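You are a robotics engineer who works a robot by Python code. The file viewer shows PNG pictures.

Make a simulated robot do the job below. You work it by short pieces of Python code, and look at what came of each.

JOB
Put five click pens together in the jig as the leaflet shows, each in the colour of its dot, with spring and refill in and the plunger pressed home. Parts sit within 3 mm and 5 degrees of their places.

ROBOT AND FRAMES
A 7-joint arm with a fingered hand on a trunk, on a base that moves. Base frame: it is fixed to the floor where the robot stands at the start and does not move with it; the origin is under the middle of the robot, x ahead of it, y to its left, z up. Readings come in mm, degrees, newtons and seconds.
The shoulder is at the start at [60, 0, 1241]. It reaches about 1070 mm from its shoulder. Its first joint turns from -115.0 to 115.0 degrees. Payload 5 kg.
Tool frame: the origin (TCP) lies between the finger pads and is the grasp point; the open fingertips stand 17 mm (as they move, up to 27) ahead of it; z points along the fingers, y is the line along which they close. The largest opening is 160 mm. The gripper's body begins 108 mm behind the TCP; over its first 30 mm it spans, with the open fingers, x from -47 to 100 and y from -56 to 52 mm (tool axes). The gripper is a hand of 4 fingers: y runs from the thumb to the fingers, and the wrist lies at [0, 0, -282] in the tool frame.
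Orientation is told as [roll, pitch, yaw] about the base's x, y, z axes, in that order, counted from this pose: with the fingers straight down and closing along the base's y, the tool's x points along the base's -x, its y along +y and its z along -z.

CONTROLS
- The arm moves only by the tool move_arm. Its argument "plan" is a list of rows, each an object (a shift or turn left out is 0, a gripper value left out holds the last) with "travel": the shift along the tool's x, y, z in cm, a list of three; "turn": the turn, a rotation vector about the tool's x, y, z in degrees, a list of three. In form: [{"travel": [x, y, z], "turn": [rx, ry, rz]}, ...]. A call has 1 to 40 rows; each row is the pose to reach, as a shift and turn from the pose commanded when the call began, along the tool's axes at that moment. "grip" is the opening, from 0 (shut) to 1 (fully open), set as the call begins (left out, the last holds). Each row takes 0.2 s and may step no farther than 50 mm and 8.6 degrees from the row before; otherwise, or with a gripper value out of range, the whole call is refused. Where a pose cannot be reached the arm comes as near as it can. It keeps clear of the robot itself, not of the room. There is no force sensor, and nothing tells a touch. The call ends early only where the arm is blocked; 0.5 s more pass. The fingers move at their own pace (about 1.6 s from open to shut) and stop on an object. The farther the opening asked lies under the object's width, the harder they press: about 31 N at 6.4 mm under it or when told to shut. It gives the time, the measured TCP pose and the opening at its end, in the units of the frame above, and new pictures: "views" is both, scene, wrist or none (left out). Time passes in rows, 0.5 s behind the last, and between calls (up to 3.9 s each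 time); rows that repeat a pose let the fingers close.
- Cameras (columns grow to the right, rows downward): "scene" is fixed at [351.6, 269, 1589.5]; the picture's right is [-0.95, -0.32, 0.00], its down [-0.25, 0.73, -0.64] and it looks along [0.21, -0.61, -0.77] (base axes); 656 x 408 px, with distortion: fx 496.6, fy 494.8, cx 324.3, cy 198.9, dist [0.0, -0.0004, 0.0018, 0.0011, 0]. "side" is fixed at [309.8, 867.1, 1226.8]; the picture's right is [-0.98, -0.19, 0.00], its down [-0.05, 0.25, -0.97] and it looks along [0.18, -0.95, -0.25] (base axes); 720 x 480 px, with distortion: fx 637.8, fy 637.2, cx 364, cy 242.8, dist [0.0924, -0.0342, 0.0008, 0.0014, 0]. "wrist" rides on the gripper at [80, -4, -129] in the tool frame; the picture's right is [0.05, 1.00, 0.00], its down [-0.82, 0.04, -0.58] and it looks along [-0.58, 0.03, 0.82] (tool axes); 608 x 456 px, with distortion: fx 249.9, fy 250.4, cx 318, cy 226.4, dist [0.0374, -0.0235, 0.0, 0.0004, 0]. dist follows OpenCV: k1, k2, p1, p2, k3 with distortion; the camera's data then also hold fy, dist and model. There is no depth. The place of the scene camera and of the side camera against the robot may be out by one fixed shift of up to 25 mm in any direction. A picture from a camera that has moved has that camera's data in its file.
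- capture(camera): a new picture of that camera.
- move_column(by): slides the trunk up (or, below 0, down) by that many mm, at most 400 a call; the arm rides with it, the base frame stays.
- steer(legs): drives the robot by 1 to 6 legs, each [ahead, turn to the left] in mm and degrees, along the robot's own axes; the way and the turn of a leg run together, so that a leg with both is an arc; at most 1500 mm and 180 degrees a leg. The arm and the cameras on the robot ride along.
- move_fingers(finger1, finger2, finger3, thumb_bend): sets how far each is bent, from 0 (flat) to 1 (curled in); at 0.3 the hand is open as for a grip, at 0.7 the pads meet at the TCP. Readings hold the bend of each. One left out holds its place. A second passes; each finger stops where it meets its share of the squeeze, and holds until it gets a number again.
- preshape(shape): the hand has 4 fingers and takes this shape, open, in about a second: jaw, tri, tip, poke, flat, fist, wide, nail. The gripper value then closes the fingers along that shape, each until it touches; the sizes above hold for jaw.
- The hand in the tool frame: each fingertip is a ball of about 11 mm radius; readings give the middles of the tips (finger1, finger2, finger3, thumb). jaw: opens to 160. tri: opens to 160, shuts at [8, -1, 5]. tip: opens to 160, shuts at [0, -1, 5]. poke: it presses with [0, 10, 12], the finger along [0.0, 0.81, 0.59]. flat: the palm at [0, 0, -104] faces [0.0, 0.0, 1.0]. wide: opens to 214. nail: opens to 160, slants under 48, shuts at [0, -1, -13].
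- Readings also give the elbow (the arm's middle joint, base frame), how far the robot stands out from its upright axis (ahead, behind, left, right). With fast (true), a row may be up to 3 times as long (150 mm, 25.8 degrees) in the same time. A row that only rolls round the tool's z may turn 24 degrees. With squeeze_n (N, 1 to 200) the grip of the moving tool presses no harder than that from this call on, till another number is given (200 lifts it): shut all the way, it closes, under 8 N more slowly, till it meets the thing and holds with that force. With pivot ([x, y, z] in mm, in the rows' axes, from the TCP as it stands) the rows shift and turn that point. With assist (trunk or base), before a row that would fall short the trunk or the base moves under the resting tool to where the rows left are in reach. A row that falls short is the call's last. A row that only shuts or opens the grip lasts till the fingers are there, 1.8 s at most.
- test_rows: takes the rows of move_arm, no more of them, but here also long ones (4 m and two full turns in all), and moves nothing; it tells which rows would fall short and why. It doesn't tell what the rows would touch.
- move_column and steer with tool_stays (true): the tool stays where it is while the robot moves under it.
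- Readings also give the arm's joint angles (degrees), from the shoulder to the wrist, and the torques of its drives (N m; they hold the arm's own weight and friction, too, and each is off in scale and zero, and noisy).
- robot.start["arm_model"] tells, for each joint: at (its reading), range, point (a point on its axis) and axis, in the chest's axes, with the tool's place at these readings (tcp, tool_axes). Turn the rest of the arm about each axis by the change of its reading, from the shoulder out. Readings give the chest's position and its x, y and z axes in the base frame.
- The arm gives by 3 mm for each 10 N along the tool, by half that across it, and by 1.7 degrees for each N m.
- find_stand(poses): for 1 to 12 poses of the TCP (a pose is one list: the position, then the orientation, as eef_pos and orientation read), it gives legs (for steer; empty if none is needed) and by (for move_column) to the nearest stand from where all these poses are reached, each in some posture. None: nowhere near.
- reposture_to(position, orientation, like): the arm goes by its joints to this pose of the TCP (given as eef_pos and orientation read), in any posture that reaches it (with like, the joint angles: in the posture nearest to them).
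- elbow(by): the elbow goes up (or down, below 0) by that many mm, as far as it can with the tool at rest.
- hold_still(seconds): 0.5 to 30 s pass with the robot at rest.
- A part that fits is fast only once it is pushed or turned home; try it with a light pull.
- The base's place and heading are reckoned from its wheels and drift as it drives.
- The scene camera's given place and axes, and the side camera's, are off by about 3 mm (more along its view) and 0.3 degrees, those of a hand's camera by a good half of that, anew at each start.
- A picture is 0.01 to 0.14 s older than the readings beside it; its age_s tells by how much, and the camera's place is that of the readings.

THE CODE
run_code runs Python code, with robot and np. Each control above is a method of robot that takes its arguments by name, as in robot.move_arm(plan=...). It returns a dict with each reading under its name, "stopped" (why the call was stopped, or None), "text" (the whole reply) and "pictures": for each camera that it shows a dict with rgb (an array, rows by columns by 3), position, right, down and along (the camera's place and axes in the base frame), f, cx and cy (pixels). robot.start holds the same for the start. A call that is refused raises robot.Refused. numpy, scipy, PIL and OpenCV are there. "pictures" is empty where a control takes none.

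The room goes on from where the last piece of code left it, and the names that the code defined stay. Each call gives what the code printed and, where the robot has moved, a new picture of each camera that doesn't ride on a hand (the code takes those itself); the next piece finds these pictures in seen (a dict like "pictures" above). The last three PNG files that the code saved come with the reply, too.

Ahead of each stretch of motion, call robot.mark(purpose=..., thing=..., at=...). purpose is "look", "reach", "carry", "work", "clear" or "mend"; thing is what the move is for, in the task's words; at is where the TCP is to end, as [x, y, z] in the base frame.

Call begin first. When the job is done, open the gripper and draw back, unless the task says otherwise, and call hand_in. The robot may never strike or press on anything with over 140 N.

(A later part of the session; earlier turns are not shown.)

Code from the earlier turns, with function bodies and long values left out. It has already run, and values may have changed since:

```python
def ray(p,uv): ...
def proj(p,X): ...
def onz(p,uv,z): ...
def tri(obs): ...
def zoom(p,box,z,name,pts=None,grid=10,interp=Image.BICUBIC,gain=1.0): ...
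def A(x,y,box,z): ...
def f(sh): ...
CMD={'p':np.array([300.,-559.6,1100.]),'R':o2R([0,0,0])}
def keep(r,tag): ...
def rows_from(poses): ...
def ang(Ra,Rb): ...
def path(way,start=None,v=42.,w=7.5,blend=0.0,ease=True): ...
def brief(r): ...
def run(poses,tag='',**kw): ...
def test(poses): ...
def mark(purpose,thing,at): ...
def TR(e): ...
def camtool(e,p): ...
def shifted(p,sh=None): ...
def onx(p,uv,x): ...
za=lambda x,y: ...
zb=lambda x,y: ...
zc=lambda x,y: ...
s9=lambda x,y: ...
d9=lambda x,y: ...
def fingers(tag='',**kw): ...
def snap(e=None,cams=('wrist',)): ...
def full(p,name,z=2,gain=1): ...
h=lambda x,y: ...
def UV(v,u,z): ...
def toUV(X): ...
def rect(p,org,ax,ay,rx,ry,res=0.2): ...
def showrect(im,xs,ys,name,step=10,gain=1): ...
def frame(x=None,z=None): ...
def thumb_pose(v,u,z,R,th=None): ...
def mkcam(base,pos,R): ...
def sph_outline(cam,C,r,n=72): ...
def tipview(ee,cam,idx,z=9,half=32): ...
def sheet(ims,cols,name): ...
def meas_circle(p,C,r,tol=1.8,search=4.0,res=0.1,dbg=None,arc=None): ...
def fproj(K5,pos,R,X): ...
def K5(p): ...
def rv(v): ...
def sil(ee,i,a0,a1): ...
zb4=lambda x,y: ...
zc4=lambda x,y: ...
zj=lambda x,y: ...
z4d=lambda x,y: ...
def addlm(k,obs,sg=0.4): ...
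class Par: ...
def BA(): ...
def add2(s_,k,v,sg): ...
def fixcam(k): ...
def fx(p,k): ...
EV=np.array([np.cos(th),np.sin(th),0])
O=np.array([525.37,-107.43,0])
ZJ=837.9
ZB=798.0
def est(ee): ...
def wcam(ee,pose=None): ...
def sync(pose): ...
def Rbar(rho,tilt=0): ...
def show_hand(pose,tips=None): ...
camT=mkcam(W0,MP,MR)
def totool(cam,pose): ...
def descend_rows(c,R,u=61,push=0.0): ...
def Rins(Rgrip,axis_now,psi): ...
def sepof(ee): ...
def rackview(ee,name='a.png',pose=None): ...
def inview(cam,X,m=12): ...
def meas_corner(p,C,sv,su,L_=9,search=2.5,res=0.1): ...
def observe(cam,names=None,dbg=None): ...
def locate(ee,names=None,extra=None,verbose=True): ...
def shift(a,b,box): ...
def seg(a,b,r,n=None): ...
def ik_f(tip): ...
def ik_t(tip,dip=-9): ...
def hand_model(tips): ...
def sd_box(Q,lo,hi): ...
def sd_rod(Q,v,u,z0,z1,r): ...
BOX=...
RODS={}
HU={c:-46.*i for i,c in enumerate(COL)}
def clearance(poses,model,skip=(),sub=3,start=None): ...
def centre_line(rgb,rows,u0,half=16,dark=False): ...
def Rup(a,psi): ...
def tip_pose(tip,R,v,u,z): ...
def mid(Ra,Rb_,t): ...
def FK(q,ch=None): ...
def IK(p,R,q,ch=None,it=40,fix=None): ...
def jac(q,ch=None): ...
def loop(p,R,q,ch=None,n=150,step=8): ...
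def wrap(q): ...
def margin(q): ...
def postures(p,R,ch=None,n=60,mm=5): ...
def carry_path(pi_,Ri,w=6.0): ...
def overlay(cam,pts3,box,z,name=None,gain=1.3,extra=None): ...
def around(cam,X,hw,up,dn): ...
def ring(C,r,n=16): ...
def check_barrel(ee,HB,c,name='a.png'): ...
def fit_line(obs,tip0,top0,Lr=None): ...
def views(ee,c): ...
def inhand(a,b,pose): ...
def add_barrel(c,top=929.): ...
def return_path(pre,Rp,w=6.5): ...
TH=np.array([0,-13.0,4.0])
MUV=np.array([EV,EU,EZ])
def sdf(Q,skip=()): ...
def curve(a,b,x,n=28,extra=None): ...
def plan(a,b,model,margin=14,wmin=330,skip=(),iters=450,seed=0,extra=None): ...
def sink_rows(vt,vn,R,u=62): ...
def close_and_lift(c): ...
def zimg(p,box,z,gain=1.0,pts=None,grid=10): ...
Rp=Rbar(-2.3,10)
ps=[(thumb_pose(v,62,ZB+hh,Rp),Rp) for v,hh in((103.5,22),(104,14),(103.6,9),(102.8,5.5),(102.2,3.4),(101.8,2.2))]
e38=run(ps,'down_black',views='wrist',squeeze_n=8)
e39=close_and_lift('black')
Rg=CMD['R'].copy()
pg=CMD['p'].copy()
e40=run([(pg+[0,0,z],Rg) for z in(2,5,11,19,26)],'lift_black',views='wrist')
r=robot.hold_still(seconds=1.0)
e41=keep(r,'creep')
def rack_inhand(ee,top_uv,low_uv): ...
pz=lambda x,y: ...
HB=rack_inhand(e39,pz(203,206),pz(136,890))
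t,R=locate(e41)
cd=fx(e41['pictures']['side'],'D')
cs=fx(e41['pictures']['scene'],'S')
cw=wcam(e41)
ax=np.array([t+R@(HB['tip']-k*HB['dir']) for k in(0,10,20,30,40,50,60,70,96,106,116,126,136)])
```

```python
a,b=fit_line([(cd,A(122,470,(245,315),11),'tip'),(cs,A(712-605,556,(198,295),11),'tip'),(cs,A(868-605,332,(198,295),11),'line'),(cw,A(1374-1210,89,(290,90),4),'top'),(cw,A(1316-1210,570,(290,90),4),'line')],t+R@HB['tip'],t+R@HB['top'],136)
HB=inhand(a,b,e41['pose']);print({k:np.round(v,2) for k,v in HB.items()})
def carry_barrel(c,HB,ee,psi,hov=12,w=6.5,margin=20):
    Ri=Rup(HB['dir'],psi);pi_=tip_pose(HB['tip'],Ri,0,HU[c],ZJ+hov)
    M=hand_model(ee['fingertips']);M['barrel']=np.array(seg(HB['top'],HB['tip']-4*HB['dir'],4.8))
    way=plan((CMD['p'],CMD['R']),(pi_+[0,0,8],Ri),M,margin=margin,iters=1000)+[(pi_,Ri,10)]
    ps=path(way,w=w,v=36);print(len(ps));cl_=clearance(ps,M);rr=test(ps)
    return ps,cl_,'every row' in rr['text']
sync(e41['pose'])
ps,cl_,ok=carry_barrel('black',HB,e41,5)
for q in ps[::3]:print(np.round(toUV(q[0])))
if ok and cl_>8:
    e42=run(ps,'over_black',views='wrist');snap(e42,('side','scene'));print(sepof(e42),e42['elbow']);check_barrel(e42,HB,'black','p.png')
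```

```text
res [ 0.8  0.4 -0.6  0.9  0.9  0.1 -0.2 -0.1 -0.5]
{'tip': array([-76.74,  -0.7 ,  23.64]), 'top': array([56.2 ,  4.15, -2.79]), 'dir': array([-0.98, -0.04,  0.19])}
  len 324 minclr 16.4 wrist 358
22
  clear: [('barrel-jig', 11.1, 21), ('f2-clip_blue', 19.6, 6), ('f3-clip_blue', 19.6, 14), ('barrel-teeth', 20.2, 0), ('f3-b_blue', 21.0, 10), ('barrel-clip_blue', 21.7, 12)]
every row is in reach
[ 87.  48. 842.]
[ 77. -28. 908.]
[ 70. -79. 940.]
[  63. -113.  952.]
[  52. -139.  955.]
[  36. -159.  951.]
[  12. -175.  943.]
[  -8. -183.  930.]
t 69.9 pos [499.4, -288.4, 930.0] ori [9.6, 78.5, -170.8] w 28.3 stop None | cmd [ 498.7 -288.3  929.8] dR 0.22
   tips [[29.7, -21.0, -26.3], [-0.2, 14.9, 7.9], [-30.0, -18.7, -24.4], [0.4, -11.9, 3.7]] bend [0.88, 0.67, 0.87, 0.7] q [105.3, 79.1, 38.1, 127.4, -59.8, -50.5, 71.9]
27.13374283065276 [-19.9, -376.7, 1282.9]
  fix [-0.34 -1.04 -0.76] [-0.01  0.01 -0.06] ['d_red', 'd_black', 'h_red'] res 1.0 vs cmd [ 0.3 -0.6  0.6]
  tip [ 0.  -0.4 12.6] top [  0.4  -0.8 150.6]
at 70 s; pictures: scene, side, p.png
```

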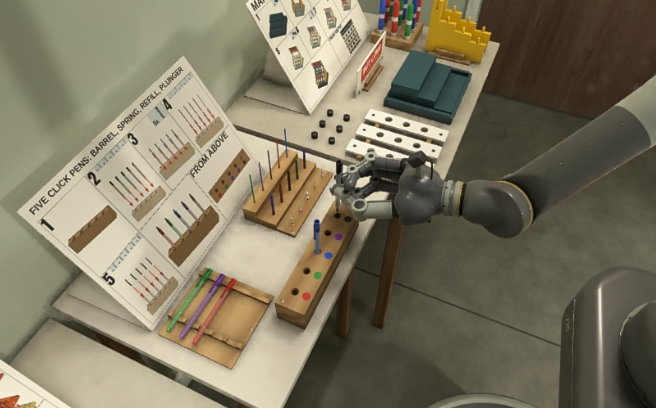

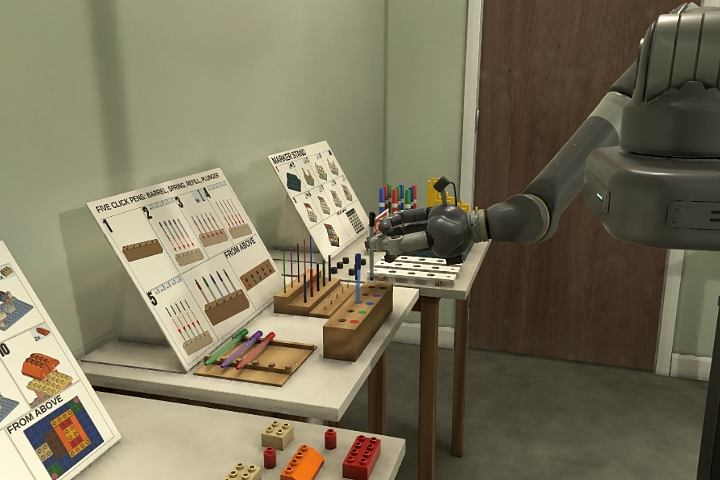

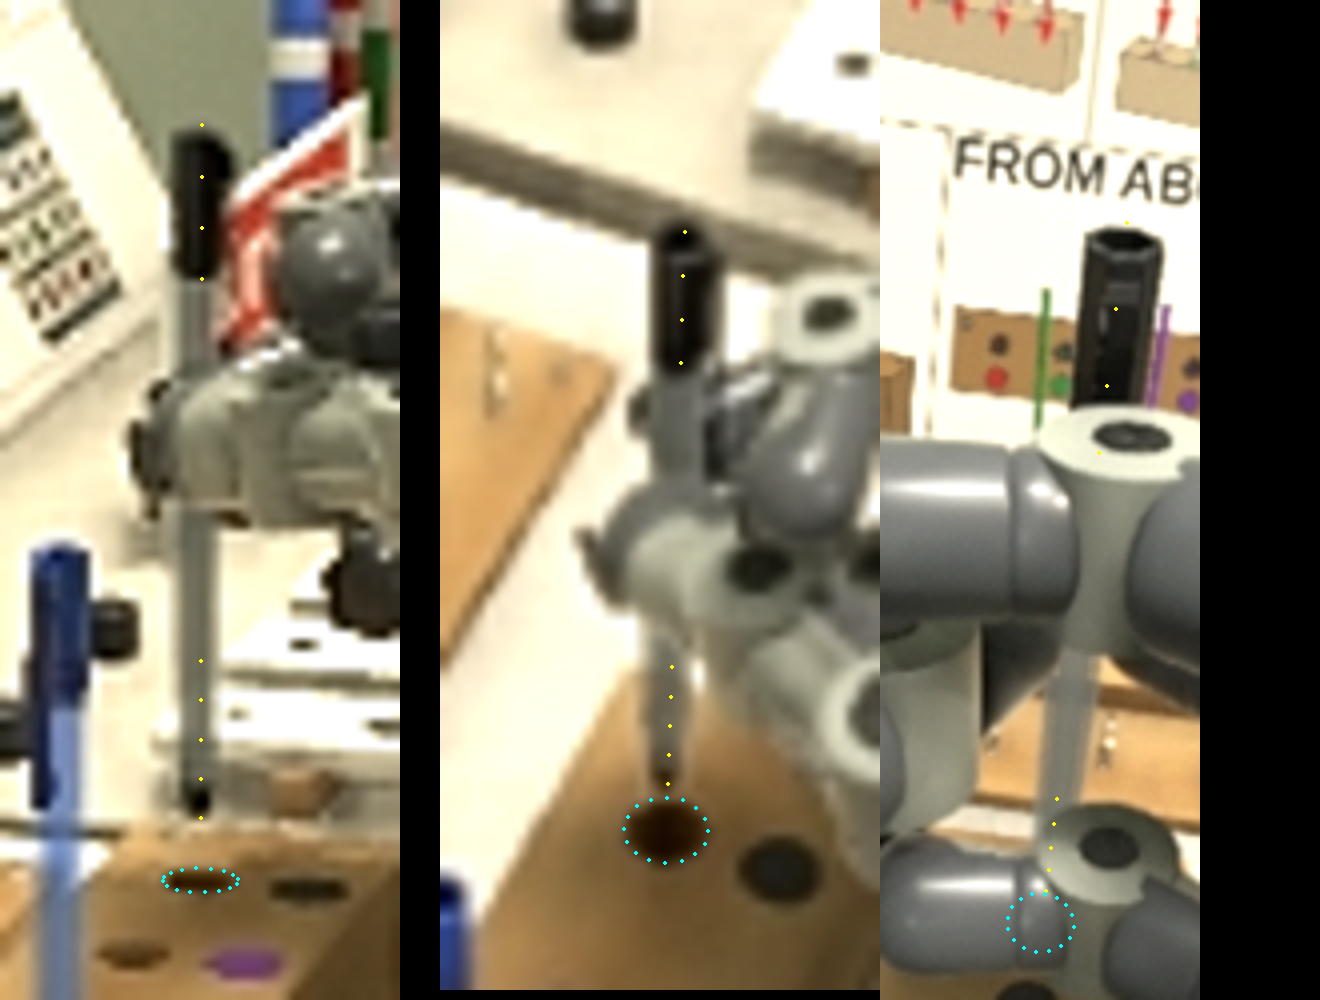

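```python
def insert_barrel(c,HB,ee,dv=0,du=0,R=None,maxd=42):
    sync(ee['pose']);R=CMD['R'] if R is None else R;Mh=hand_model(ee['fingertips'])
    S=np.concatenate(list(Mh.values()));p0=tip_pose(HB['tip'],R,dv,HU[c]+du,ZJ)
    Q=((S[:,:3]@R.T+p0)-O)@MUV.T;room=(sd_box(Q,*BOX['jig'])-S[:,3]).min();dep=min(maxd,room-3.5);print('  depth',round(dep,1))
    zs=[7,2,-4,-12,-22,-31,-dep+3,-dep];zs=[z for i,z in enumerate(zs) if i>5 or z>-dep+5]
    ps=[(p0+[0,0,z],R) for z in zs];clearance(ps,Mh);return ps
ps=insert_barrel('black',HB,e42,dv=-0.7);rr=test(ps)
if 'every' in rr['text']:
    mark('carry','black barrel',ps[-1][0])
    e43=run(ps,'in_black',views='wrist');snap(e43,('side','scene'));print(e43['joint torques'],e42['joint torques']);check_barrel(e43,HB,'black','p.png')
```

```text
depth 40.3
  clear: [('f3-jig', 3.6, 7), ('th-jig', 25.4, 7), ('f2-jig', 27.4, 7), ('th-clip_blue', 50.3, 0), ('th-b_blue', 53.1, 0), ('f1-clip_blue', 56.1, 7)]
every row is in reach
t 71.7 pos [499.2, -286.6, 877.3] ori [9.4, 78.5, -170.9] w 28.3 stop None | cmd [ 498.2 -288.5  877.5] dR 0.12
   tips [[29.7, -21.0, -26.3], [-0.2, 14.9, 7.9], [-30.0, -18.7, -24.4], [0.4, -11.9, 3.7]] bend [0.88, 0.67, 0.87, 0.7] q [98.6, 82.5, 30.9, 121.6, -59.0, -58.7, 76.0]
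[0.38, -16.68, 6.76, 1.2, -0.86, -1.53, -0.01] [0.15, -14.6, 8.57, 1.13, -0.61, -1.51, -0.12]
  fix [ 0.85 -0.47 -0.02] [-0.01 -0.   -0.04] ['d_red', 'h_red'] res 0.6 vs cmd [1.6 1.1 0.6]
  tip [  0.9   1.1 -39.7] top [ 1.3  0.7 98.3]
at 72 s; pictures: scene, side, p.png
```

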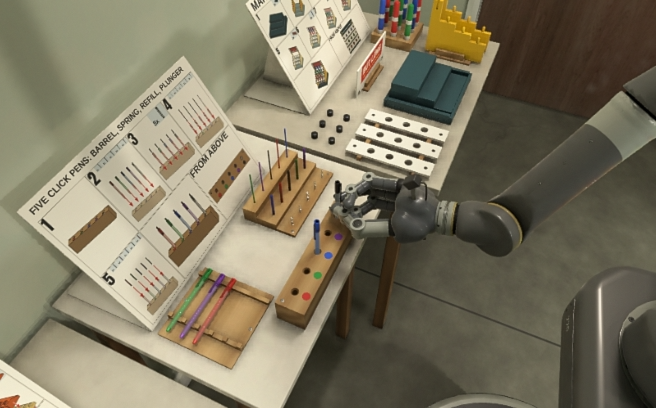

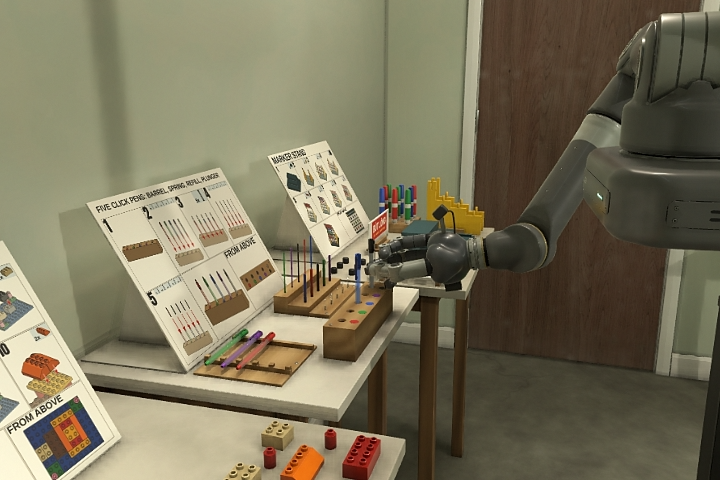

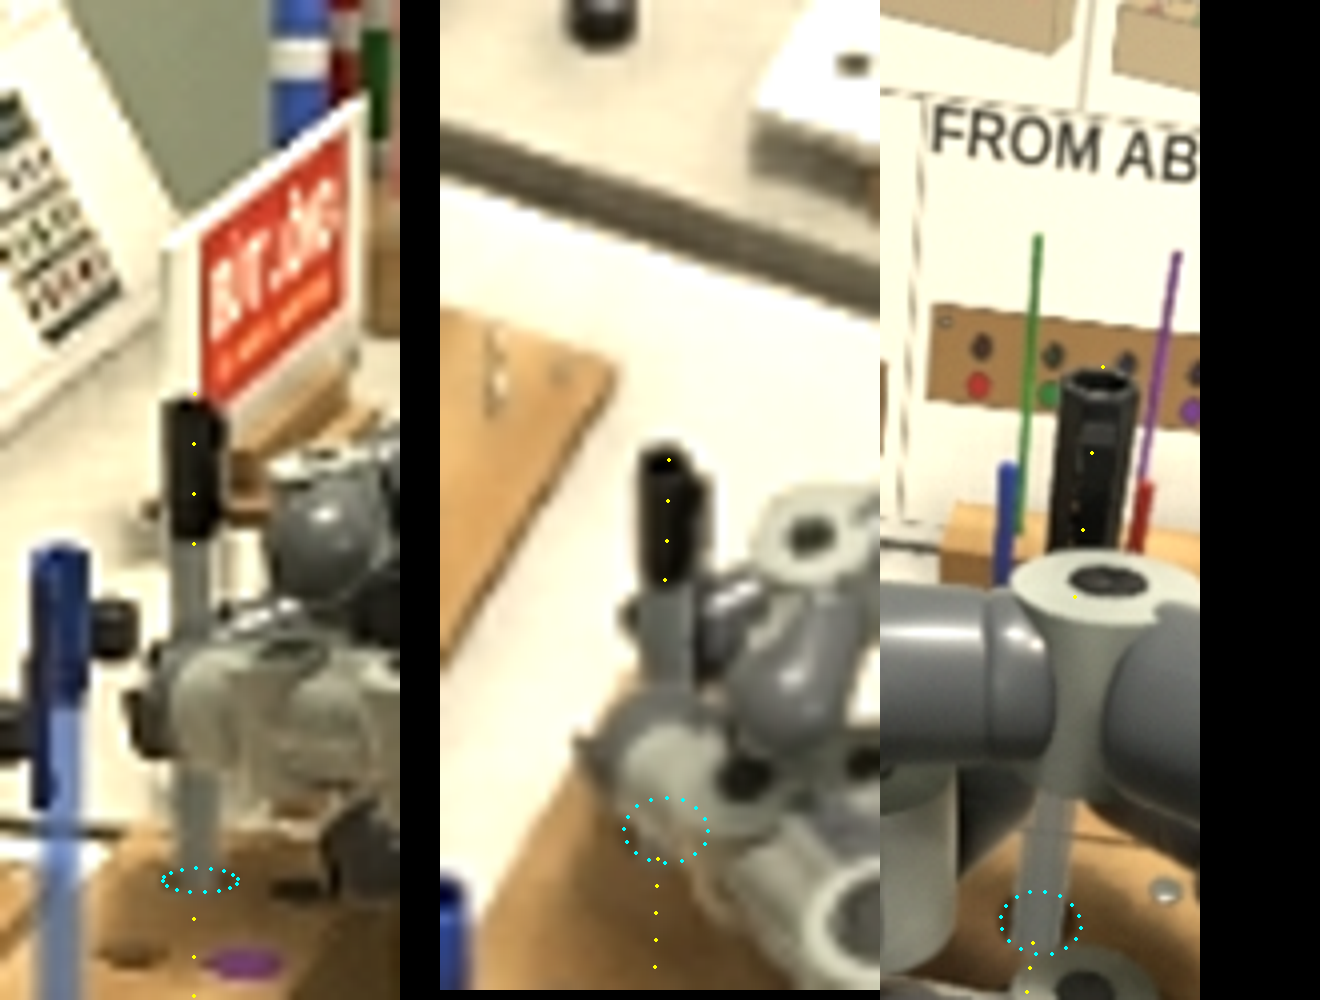

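```python
def release_and_return(c,nxt,v_entry,Rn,ee,u=62):
    Rr=CMD['R'];back=-Rr[:,2]*[1,1,0];back/=np.linalg.norm(back);side=-Rr[:,1]*[1,1,0]
    mark('clear',c+' barrel',CMD['p']+back*34+[0,0,14])
    e_=fingers('release_'+c,finger2=0.64);add_barrel(c)
    pre=thumb_pose(v_entry,u,ZB+21,Rn);Mh=hand_model(e_['fingertips'])
    a=(CMD['p']+back*34+side*2.5+[0,0,14],Rr)
    way=[(CMD['p']+back*5+side*2.5,Rr,6),(CMD['p']+back*16+side*2.5+[0,0,4],Rr,12),(a[0],Rr,18)]+plan(a,(pre+[0,0,12],Rn),Mh,margin=22,iters=900)+[(pre,Rn,12)]
    ps=path(way,w=7,v=38);print(len(ps));cl_=clearance(ps[3:],Mh,start=ps[2]);rr=test(ps)
    if 'every row' in rr['text'] and cl_>6:
        mark('reach',nxt+' barrel',pre-[0,0,18])
        e_=run(ps,'pre_'+nxt,views='wrist');show_hand(locate(e_),e_['fingertips']);rackview(e_,'p.png');return e_
e44=release_and_return('black','red',135.8,Rp,e43)
```

```text
t 73.0 pos [498.9, -287.1, 877.1] ori [9.5, 78.4, -170.9] w 28.1 stop None | cmd [ 498.2 -288.5  877.5] dR 0.05
   tips [[29.7, -21.0, -26.3], [0.2, 21.1, 7.1], [-30.0, -18.7, -24.4], [-0.3, -12.6, 3.8]] bend [0.88, 0.65, 0.87, 0.7] q [98.6, 82.4, 30.9, 121.6, -58.9, -58.7, 76.0]
  len 445 minclr 20.4 wrist 340
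24
  clear: [('f2-clip_black', 16.0, 0), ('th-clip_black', 17.2, 0), ('th-rack', 18.1, 20), ('f3-clip_blue', 18.6, 11), ('f2-b_black', 18.8, 0), ('f2-rack', 19.1, 20)]
every row is in reach
t 78.3 pos [655.2, -59.0, 822.9] ori [2.6, -10.0, 83.7] w 28.1 stop None | cmd [653.9 -58.8 823.5] dR 0.28
   tips [[29.7, -21.0, -26.3], [-0.1, 21.7, 6.4], [-30.0, -18.7, -24.4], [-0.3, -12.6, 3.8]] bend [0.88, 0.64, 0.87, 0.7] q [40.3, 72.2, 46.0, 85.0, 145.7, -56.3, 40.0]
  fix [ 0.   -0.18 -0.12] [ 0.   -0.01  0.01] ['jig_screw'] res 0.1 vs cmd [ 1.3 -0.4 -0.1]
  thumb [136.7  61.9 819.1] f2 [102.3  62.1 818. ]
at 78 s; pictures: scene, side, p.png
```

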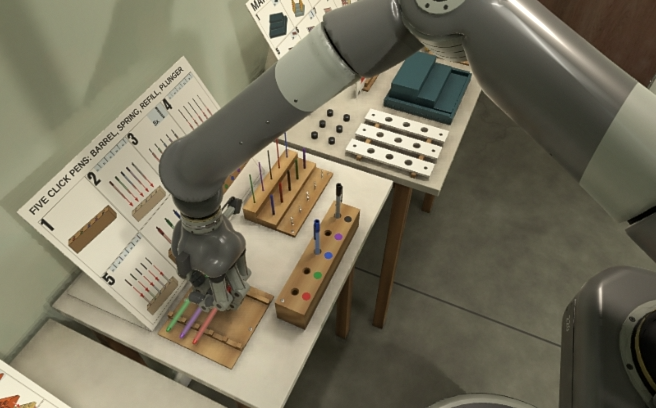

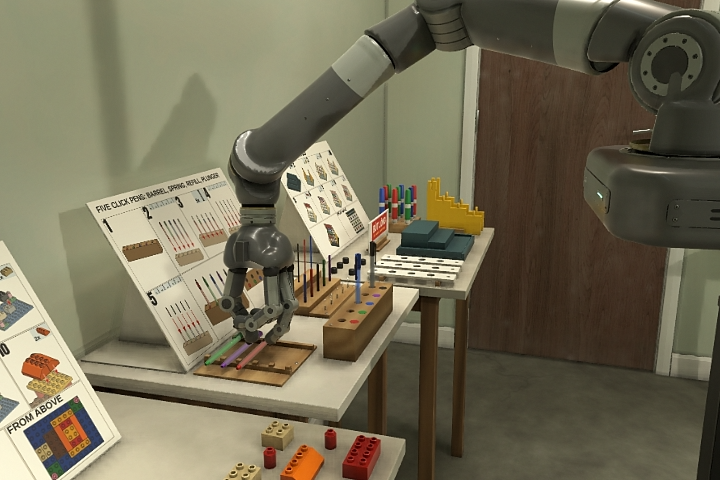

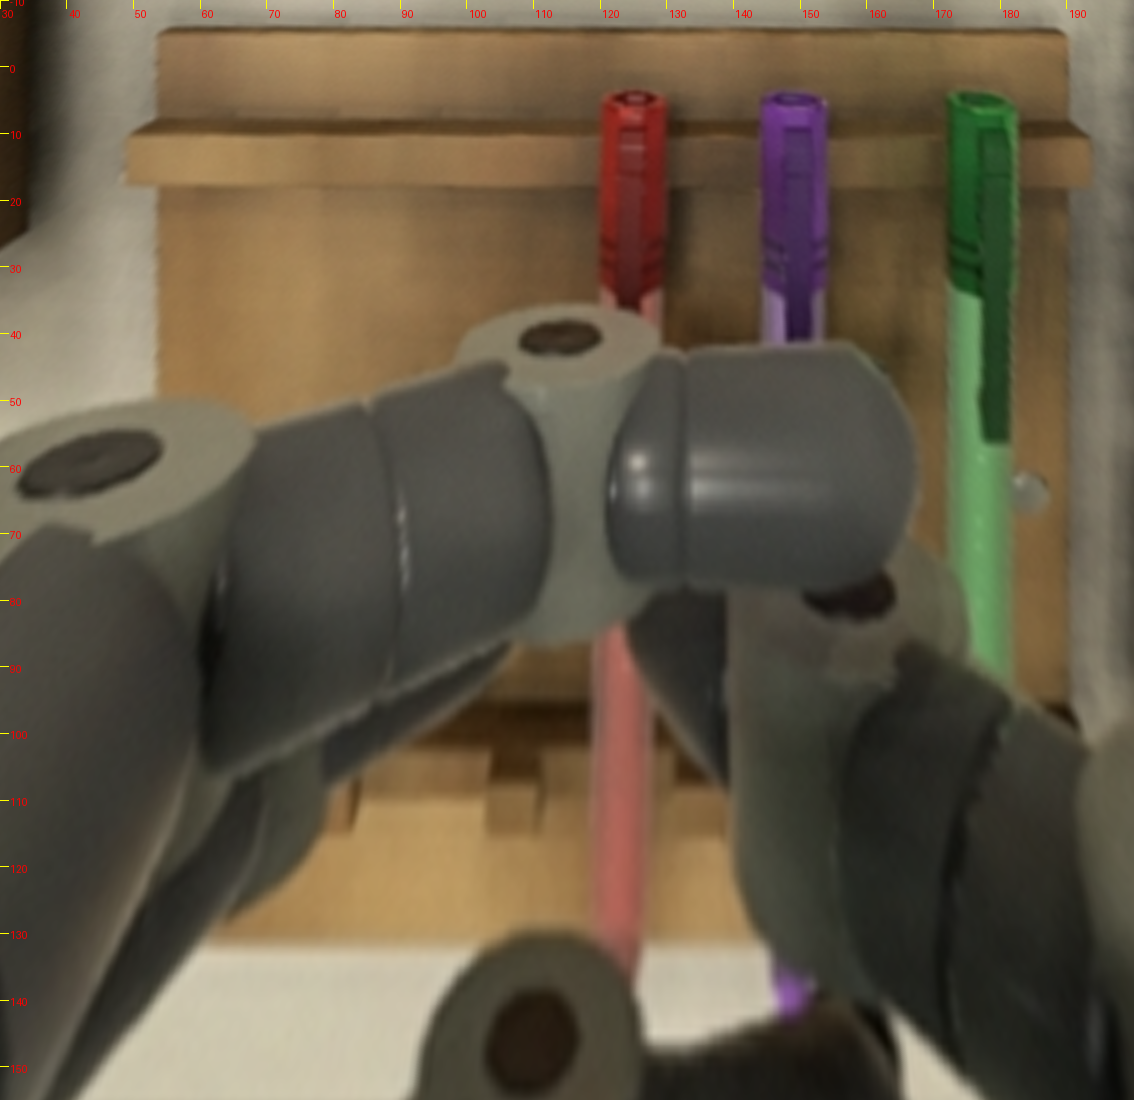

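```python
def sink_close(c,ee,vt,vn,R,u=62):
    sync(ee['pose']);ps=sink_rows(vt,vn,R,u)
    ps=[(p-EV*0.9*min(1,i/4),R_) for i,(p,R_) in enumerate(ps)]
    clearance(ps,hand_model(ee['fingertips']),skip=('rack',))
    a=run(ps,'down_'+c,views='wrist');show_hand(locate(a),a['fingertips']);print(a['joint torques'],ee['joint torques'])
    hh=toUV(a['pose'][0]+a['pose'][1]@TH)[2]-ZB
    if hh>4:print('too high',hh);rackview(a,'p.png');return a
    b=close_and_lift(c);rackview(b,'p.png');return b
e45=sink_close('red',e44,124,148.9,Rp)
```

```text
clear: [('th-table', 1.3, 6), ('f2-table', 3.0, 6), ('f1-rail', 19.3, 6), ('f3-teeth', 26.9, 6), ('th-rail', 29.5, 6), ('f1-table', 29.7, 6)]
t 79.9 pos [647.4, -57.5, 806.1] ori [2.1, -10.2, 83.9] w 28.1 stop None | cmd [647.2 -58.1 804.5] dR 0.31
   tips [[29.7, -21.0, -26.3], [-0.1, 21.7, 6.4], [-30.0, -18.7, -24.4], [-0.3, -12.6, 3.8]] bend [0.88, 0.64, 0.87, 0.7] q [40.6, 73.1, 45.0, 86.4, 143.5, -53.1, 39.8]
  fix [0. 0. 0.] [0. 0. 0.] [] res 0 vs cmd [0.6 0.6 1.5]
  thumb [129.4  62.9 801.8] f2 [ 95.   63.1 800.5]
[-0.65, -21.95, 7.3, -5.92, 0.51, 0.1, -0.09] [1.24, -21.93, 7.35, -7.94, 0.37, 0.23, -0.16]
t 81.1 pos [647.2, -57.5, 806.6] ori [2.1, -10.0, 83.9] w 28.3 stop None | cmd [647.2 -58.1 804.5] dR 0.23
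   tips [[29.7, -21.0, -26.3], [-0.1, 16.2, 7.8], [-30.0, -18.7, -24.4], [0.0, -12.7, 4.7]] bend [0.88, 0.67, 0.87, 0.7] q [40.6, 73.0, 44.9, 86.5, 143.4, -53.1, 39.9]
  fix [0. 0. 0.] [0. 0. 0.] [] res 0 vs cmd [-0.5  0.5  1.8]
  thumb [128.3  62.6 801.2] f2 [ 99.3  63.3 799.2]
  sep 29.065959471519257
at 81 s; pictures: scene, side, p.png
```

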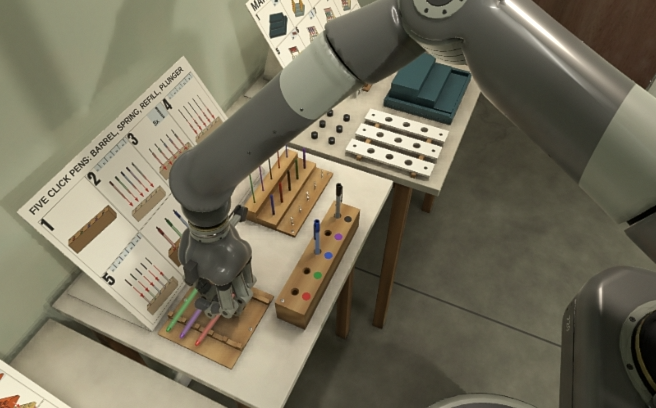

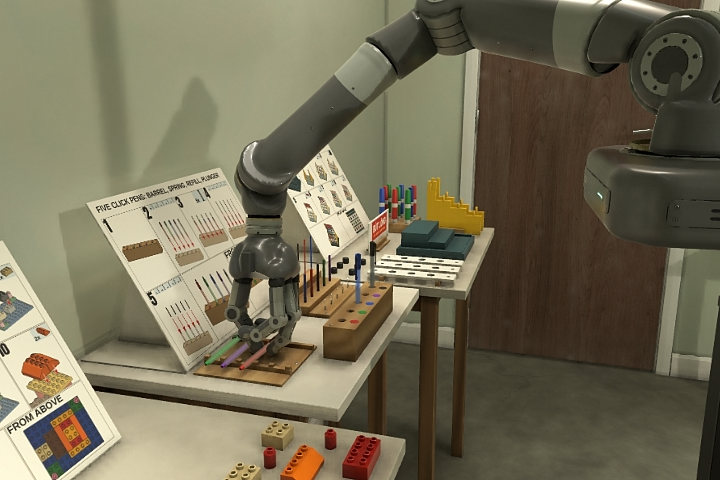

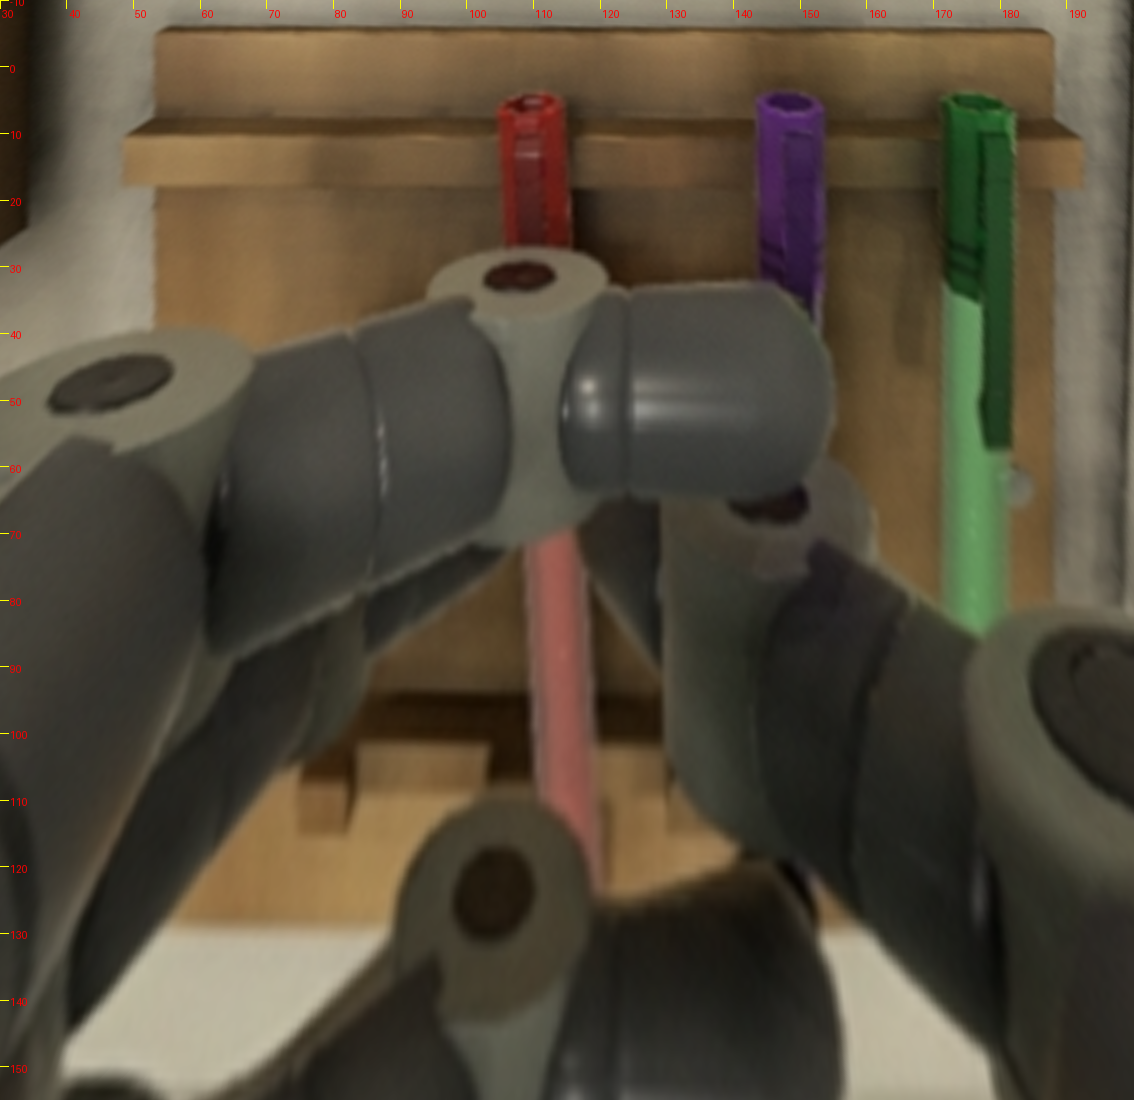

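```python
import inspect
print(BOX,RODS)
rackview(e45,'a.png')
```

```text
{'table': ([-60, -365, 750], [420, 196, 782]), 'jig': ([-34.5, -217, 782], [22, 33, 838]), 'rack': ([46, -2, 782], [196, 148, 784.2]), 'rail': ([46, 11, 782], [196, 20, 793.4]), 'teeth': ([46, 106, 782], [196, 115, 799.5]), 'st1': ([71, -328, 782], [189, -136, 788.5]), 'st2': ([112, -328, 782], [189, -136, 801]), 'st3': ([160, -328, 782], [189, -136, 816.5])} {'s0': (89.5, -159.6, 788, 814, 2.5), 'p_blue': (132, -159.6, 801, 860, 3), 'r_green': (175, -159.6, 816, 901, 1.6), 's1': (89.5, -195.6, 788, 814, 2.5), 'p_red': (132, -195.6, 801, 860, 3), 'r_purple': (175, -195.6, 816, 901, 1.6), 's2': (89.5, -231.6, 788, 814, 2.5), 'p_black': (132, -231.6, 801, 860, 3), 'r_black': (175, -231.6, 816, 901, 1.6), 's3': (89.5, -267.6, 788, 814, 2.5), 'p_green': (132, -267.6, 801, 860, 3), 'r_red': (175, -267.6, 816, 901, 1.6), 's4': (89.5, -303.6, 788, 814, 2.5), 'p_purple': (132, -303.6, 801, 860, 3), 'r_blue': (175, -303.6, 816, 901, 1.6), 'b_blue': (0, -92.0, 837.9, 929.0, 4.8), 'clip_blue': (0, -92.0, 881.0, 929.0, 7.6), 'b_black': (0, -184.0, 837.9, 929.0, 4.8), 'clip_black': (0, -184.0, 881.0, 929.0, 7.6)}
at 81 s; pictures: a.png
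```

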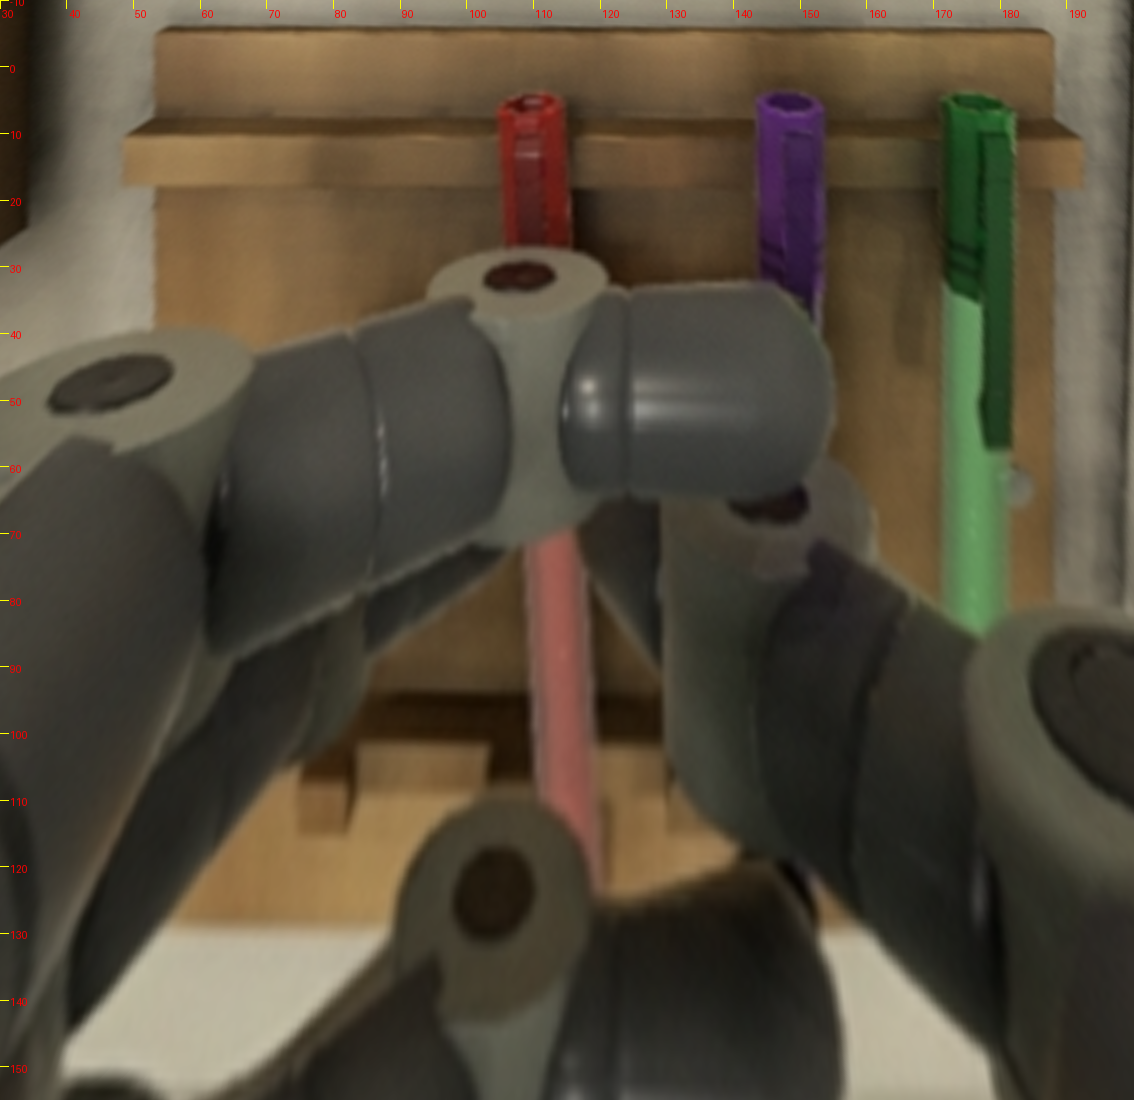

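```python
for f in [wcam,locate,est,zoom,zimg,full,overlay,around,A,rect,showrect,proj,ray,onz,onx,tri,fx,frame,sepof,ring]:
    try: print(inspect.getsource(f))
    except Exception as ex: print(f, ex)
a_=UV(109.7,5.3,ZB);b_=UV(114.3,100,ZB);d_=(b_-a_)/np.linalg.norm(b_-a_)
HB=inhand(a_+136*d_,a_,e45['pose']);print(HB,e45['fingertips'])
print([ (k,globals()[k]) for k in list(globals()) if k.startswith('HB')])
```

```text
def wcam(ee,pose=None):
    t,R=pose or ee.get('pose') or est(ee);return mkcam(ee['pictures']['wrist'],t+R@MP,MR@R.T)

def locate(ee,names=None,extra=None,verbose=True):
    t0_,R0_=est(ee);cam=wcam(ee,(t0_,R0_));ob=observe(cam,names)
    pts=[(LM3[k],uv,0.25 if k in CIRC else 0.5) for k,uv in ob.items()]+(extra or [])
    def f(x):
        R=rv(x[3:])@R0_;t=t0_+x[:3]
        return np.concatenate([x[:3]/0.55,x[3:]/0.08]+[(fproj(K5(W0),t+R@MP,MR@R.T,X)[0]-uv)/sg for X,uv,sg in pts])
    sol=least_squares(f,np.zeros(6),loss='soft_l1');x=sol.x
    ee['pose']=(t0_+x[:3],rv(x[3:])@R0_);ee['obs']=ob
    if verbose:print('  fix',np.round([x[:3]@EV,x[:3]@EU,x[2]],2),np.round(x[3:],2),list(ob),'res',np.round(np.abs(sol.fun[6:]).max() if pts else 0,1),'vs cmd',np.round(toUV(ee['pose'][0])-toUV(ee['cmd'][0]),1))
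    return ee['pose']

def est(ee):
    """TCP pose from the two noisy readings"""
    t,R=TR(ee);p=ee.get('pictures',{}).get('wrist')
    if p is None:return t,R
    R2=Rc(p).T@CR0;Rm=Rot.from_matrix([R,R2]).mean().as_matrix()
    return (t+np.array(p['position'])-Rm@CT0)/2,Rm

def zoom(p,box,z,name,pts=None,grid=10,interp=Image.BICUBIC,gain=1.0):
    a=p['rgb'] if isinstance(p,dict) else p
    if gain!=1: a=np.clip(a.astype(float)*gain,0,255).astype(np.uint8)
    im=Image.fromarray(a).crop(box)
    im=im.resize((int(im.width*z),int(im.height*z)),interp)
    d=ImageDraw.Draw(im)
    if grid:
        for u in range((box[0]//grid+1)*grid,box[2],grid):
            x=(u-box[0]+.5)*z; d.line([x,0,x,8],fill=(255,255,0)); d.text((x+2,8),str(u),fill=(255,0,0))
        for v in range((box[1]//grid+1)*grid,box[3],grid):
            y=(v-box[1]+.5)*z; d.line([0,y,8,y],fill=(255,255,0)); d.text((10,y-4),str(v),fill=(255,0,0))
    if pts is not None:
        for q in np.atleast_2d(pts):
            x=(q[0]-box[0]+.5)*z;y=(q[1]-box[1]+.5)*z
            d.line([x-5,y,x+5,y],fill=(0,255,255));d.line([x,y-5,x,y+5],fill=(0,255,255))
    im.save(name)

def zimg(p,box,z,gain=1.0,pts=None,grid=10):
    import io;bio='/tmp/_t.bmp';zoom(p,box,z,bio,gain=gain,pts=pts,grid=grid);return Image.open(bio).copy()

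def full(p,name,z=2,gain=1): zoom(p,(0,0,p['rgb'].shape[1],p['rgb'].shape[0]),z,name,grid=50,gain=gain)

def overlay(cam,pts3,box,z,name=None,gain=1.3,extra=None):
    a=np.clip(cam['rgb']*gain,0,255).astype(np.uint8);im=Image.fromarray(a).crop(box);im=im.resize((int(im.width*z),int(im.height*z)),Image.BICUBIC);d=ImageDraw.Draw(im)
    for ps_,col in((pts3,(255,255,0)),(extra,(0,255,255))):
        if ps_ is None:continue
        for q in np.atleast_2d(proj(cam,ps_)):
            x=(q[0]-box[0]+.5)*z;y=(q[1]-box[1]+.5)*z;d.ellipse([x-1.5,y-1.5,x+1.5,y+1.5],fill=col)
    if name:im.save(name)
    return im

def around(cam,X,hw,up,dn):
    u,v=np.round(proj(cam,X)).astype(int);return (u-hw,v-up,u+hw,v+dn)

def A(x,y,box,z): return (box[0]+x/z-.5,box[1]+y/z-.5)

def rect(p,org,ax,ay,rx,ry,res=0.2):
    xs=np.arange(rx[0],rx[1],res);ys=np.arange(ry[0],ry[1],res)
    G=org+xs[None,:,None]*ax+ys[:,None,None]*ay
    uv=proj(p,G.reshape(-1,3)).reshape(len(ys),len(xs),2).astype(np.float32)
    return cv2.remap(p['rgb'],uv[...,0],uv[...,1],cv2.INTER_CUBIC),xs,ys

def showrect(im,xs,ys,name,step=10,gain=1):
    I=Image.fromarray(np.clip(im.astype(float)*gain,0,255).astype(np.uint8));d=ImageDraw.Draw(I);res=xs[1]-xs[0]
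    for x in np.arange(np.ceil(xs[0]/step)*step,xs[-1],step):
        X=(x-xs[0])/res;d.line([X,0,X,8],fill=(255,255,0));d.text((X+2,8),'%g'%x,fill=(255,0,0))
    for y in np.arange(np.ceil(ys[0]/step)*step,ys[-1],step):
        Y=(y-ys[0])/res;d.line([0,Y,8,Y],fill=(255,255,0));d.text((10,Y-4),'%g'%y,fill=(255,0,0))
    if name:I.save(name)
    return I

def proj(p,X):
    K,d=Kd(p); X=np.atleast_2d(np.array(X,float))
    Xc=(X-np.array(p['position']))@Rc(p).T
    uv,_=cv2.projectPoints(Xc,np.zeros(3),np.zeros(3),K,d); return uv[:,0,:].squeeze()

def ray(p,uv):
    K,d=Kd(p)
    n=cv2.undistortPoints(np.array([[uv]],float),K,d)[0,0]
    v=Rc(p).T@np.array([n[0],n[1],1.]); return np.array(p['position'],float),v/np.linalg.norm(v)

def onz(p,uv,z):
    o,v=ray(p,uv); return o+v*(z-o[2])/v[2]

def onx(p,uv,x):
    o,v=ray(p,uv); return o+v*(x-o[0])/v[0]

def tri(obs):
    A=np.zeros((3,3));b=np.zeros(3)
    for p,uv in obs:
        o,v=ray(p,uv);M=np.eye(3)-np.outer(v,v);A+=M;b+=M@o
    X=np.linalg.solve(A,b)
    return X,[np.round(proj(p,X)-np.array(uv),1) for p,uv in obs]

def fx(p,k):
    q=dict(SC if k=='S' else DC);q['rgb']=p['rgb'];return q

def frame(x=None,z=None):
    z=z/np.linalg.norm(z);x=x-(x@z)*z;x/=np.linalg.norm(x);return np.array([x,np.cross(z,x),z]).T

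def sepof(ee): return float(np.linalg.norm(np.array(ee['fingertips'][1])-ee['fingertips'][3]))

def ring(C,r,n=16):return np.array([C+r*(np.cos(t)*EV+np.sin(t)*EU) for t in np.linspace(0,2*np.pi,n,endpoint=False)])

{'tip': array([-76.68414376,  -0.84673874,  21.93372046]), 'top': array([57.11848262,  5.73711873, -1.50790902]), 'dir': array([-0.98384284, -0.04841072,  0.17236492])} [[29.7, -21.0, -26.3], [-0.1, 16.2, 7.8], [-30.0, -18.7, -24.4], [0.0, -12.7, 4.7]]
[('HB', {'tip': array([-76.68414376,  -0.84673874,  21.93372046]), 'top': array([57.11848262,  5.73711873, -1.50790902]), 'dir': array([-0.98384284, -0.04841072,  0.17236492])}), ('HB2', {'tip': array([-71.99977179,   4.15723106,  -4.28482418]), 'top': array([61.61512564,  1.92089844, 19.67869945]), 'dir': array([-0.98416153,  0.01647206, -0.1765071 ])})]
at 81 s; pictures: none, as the robot has not moved
```

```python
mark('carry','red barrel',UV(-5,0,ZJ+40))
ps=[(CMD['p']+[0,0,z],CMD['R']) for z in(2,5,11,19,26)]
e46=run(ps,'lift_red',views='wrist');locate(e46);print(sepof(e46))
snap(e46,('side','scene'))
t,R=e46['pose'];ax=np.array([t+R@(HB['tip']-k*HB['dir']) for k in np.linspace(0,136,18)])
cd=fx(e46['pictures']['side'],'D');cs=fx(e46['pictures']['scene'],'S');cw=wcam(e46)
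sheet([overlay(cw,ax,(230,90,410,400),3),overlay(cs,ax,around(cs,ax[9],70,60,60),5),overlay(cd,ax,around(cd,ax[9],60,60,60),5)],3,'a.png')
```

```text
t 82.5 pos [647.3, -58.1, 830.8] ori [2.1, -10.1, 83.8] w 29.1 stop None | cmd [647.2 -58.1 830.5] dR 0.27
   tips [[29.7, -21.0, -26.3], [-0.9, 15.9, 6.8], [-30.0, -18.7, -24.4], [0.0, -12.7, 4.7]] bend [0.88, 0.67, 0.87, 0.7] q [41.4, 70.5, 46.1, 88.0, 145.2, -54.6, 40.2]
  fix [0. 0. 0.] [0. 0. 0.] [] res 0 vs cmd [-0.3  0.8  0.2]
28.691113606829557
at 83 s; pictures: scene, side
```

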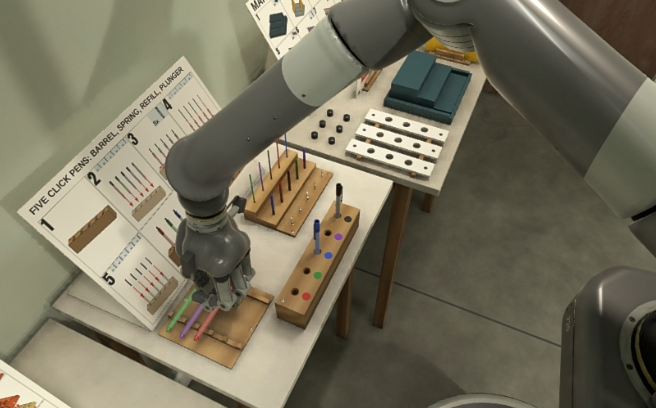

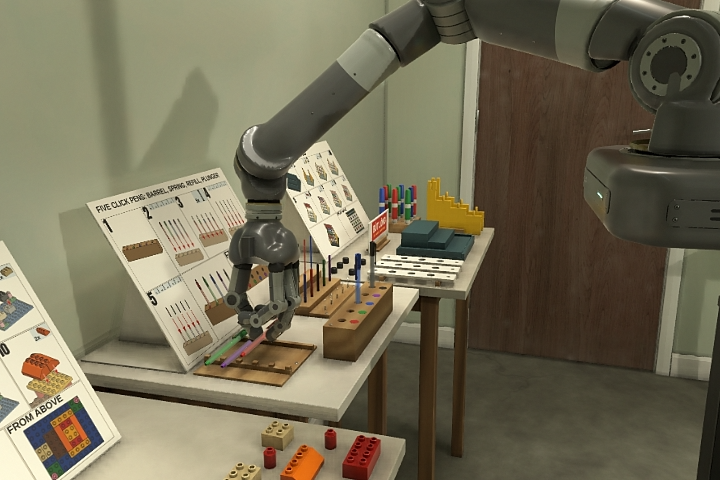

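View /workdir/runs/start0/a.png

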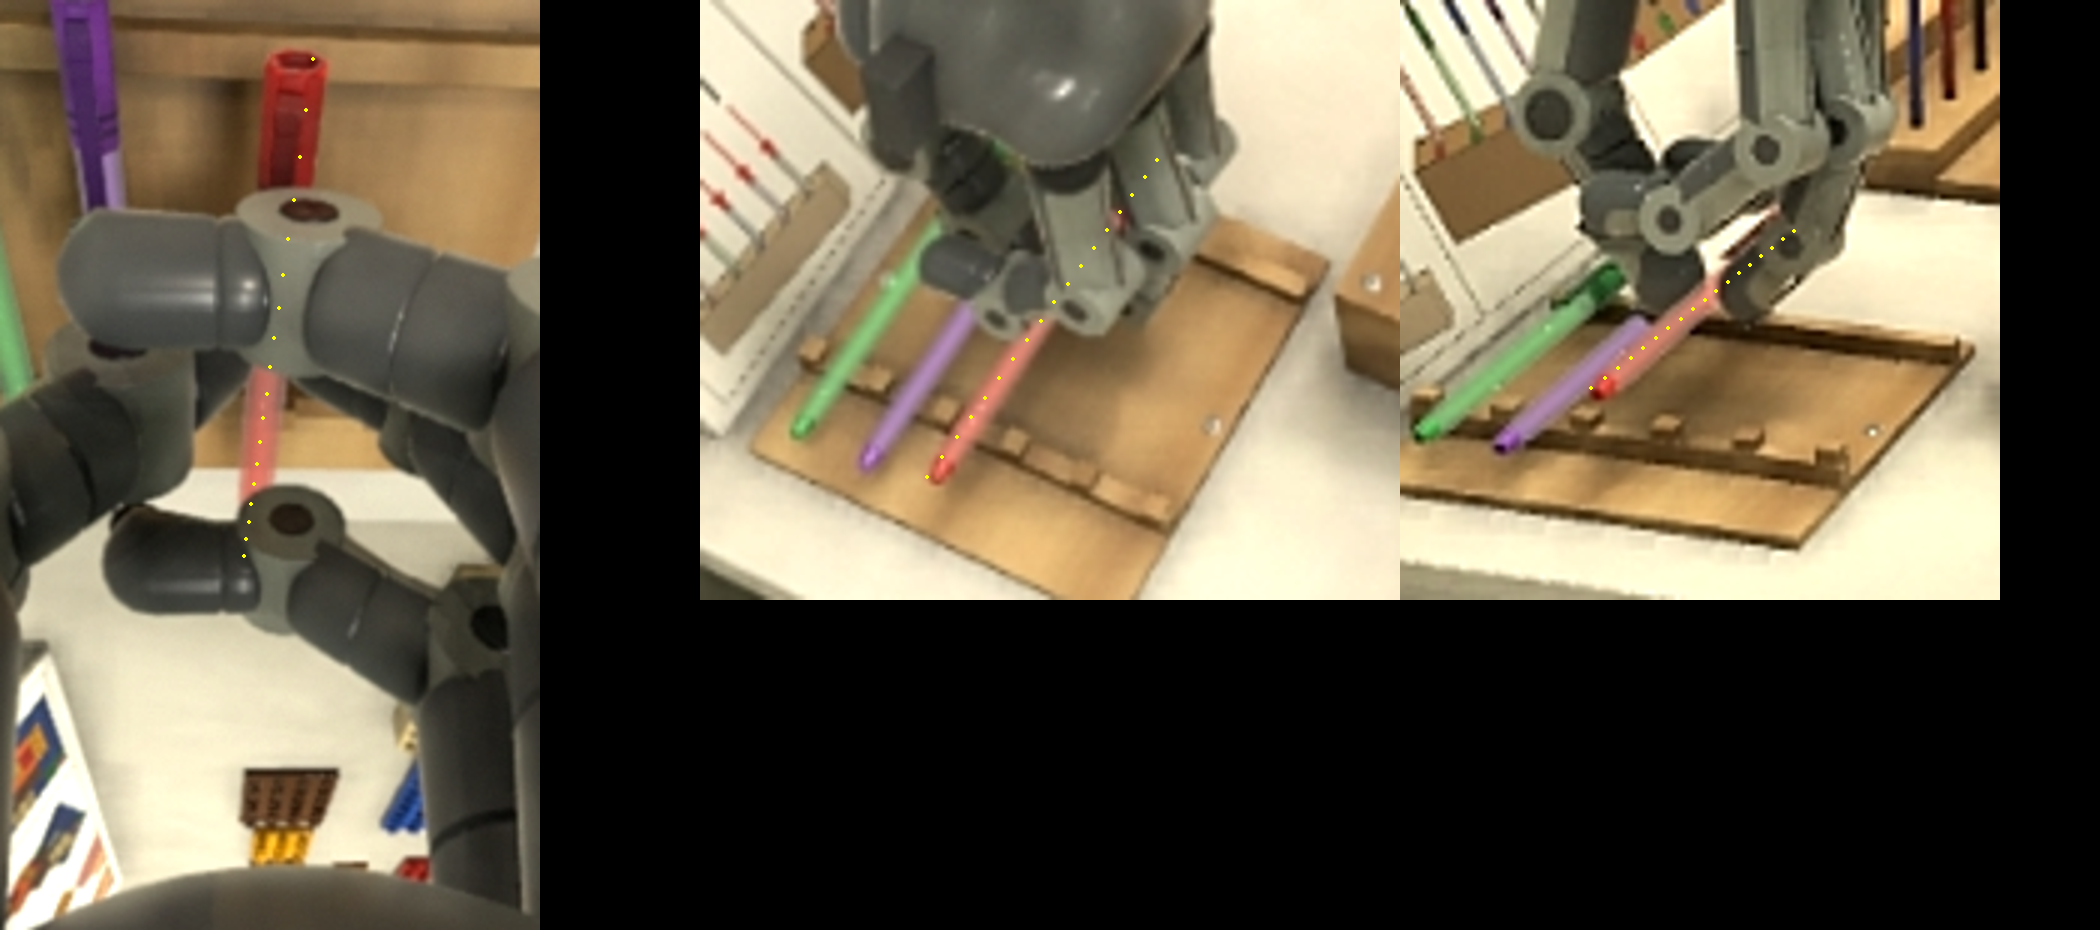

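```python
bw=(230,90,410,400);bs=around(cs,ax[9],70,60,60);bd=around(cd,ax[9],60,60,60)
obs=[(cw,A(298,63,bw,3),'top'),(cw,A(265.5,380,bw,3),'line'),(cw,A(256.5,480,bw,3),'line'),(cs,A(936-700,481,bs,5),'tip'),(cs,A(1028-700,340,bs,5),'line'),(cd,A(1598-1400,394,bd,5),'tip'),(cd,A(1700-1400,297,bd,5),'line')]
a_,b_=fit_line(obs,ax[0],ax[-1],136);HB=inhand(a_,b_,e46['pose']);print(HB)
ps,cl_,ok=carry_barrel('red',HB,e46,3)
```

```text
res [-0.2 -0.  -0.9  0.4 -0.4 -0.5  1.5  0.3  0.6 -0.7  0. ]
{'tip': array([-74.83024773,   0.67984987,  24.60786657]), 'top': array([57.43887097,  3.09589781, -7.08187002]), 'dir': array([-0.97232535, -0.01776064,  0.23295486])}
  len 188 minclr 16.4 wrist 316
21
  clear: [('barrel-jig', 11.1, 20), ('barrel-teeth', 17.2, 0), ('th-rack', 25.8, 0), ('f2-rack', 27.3, 0), ('th-table', 28.0, 0), ('f2-table', 29.5, 0)]
every row is in reach
at 83 s; pictures: scene, side
```

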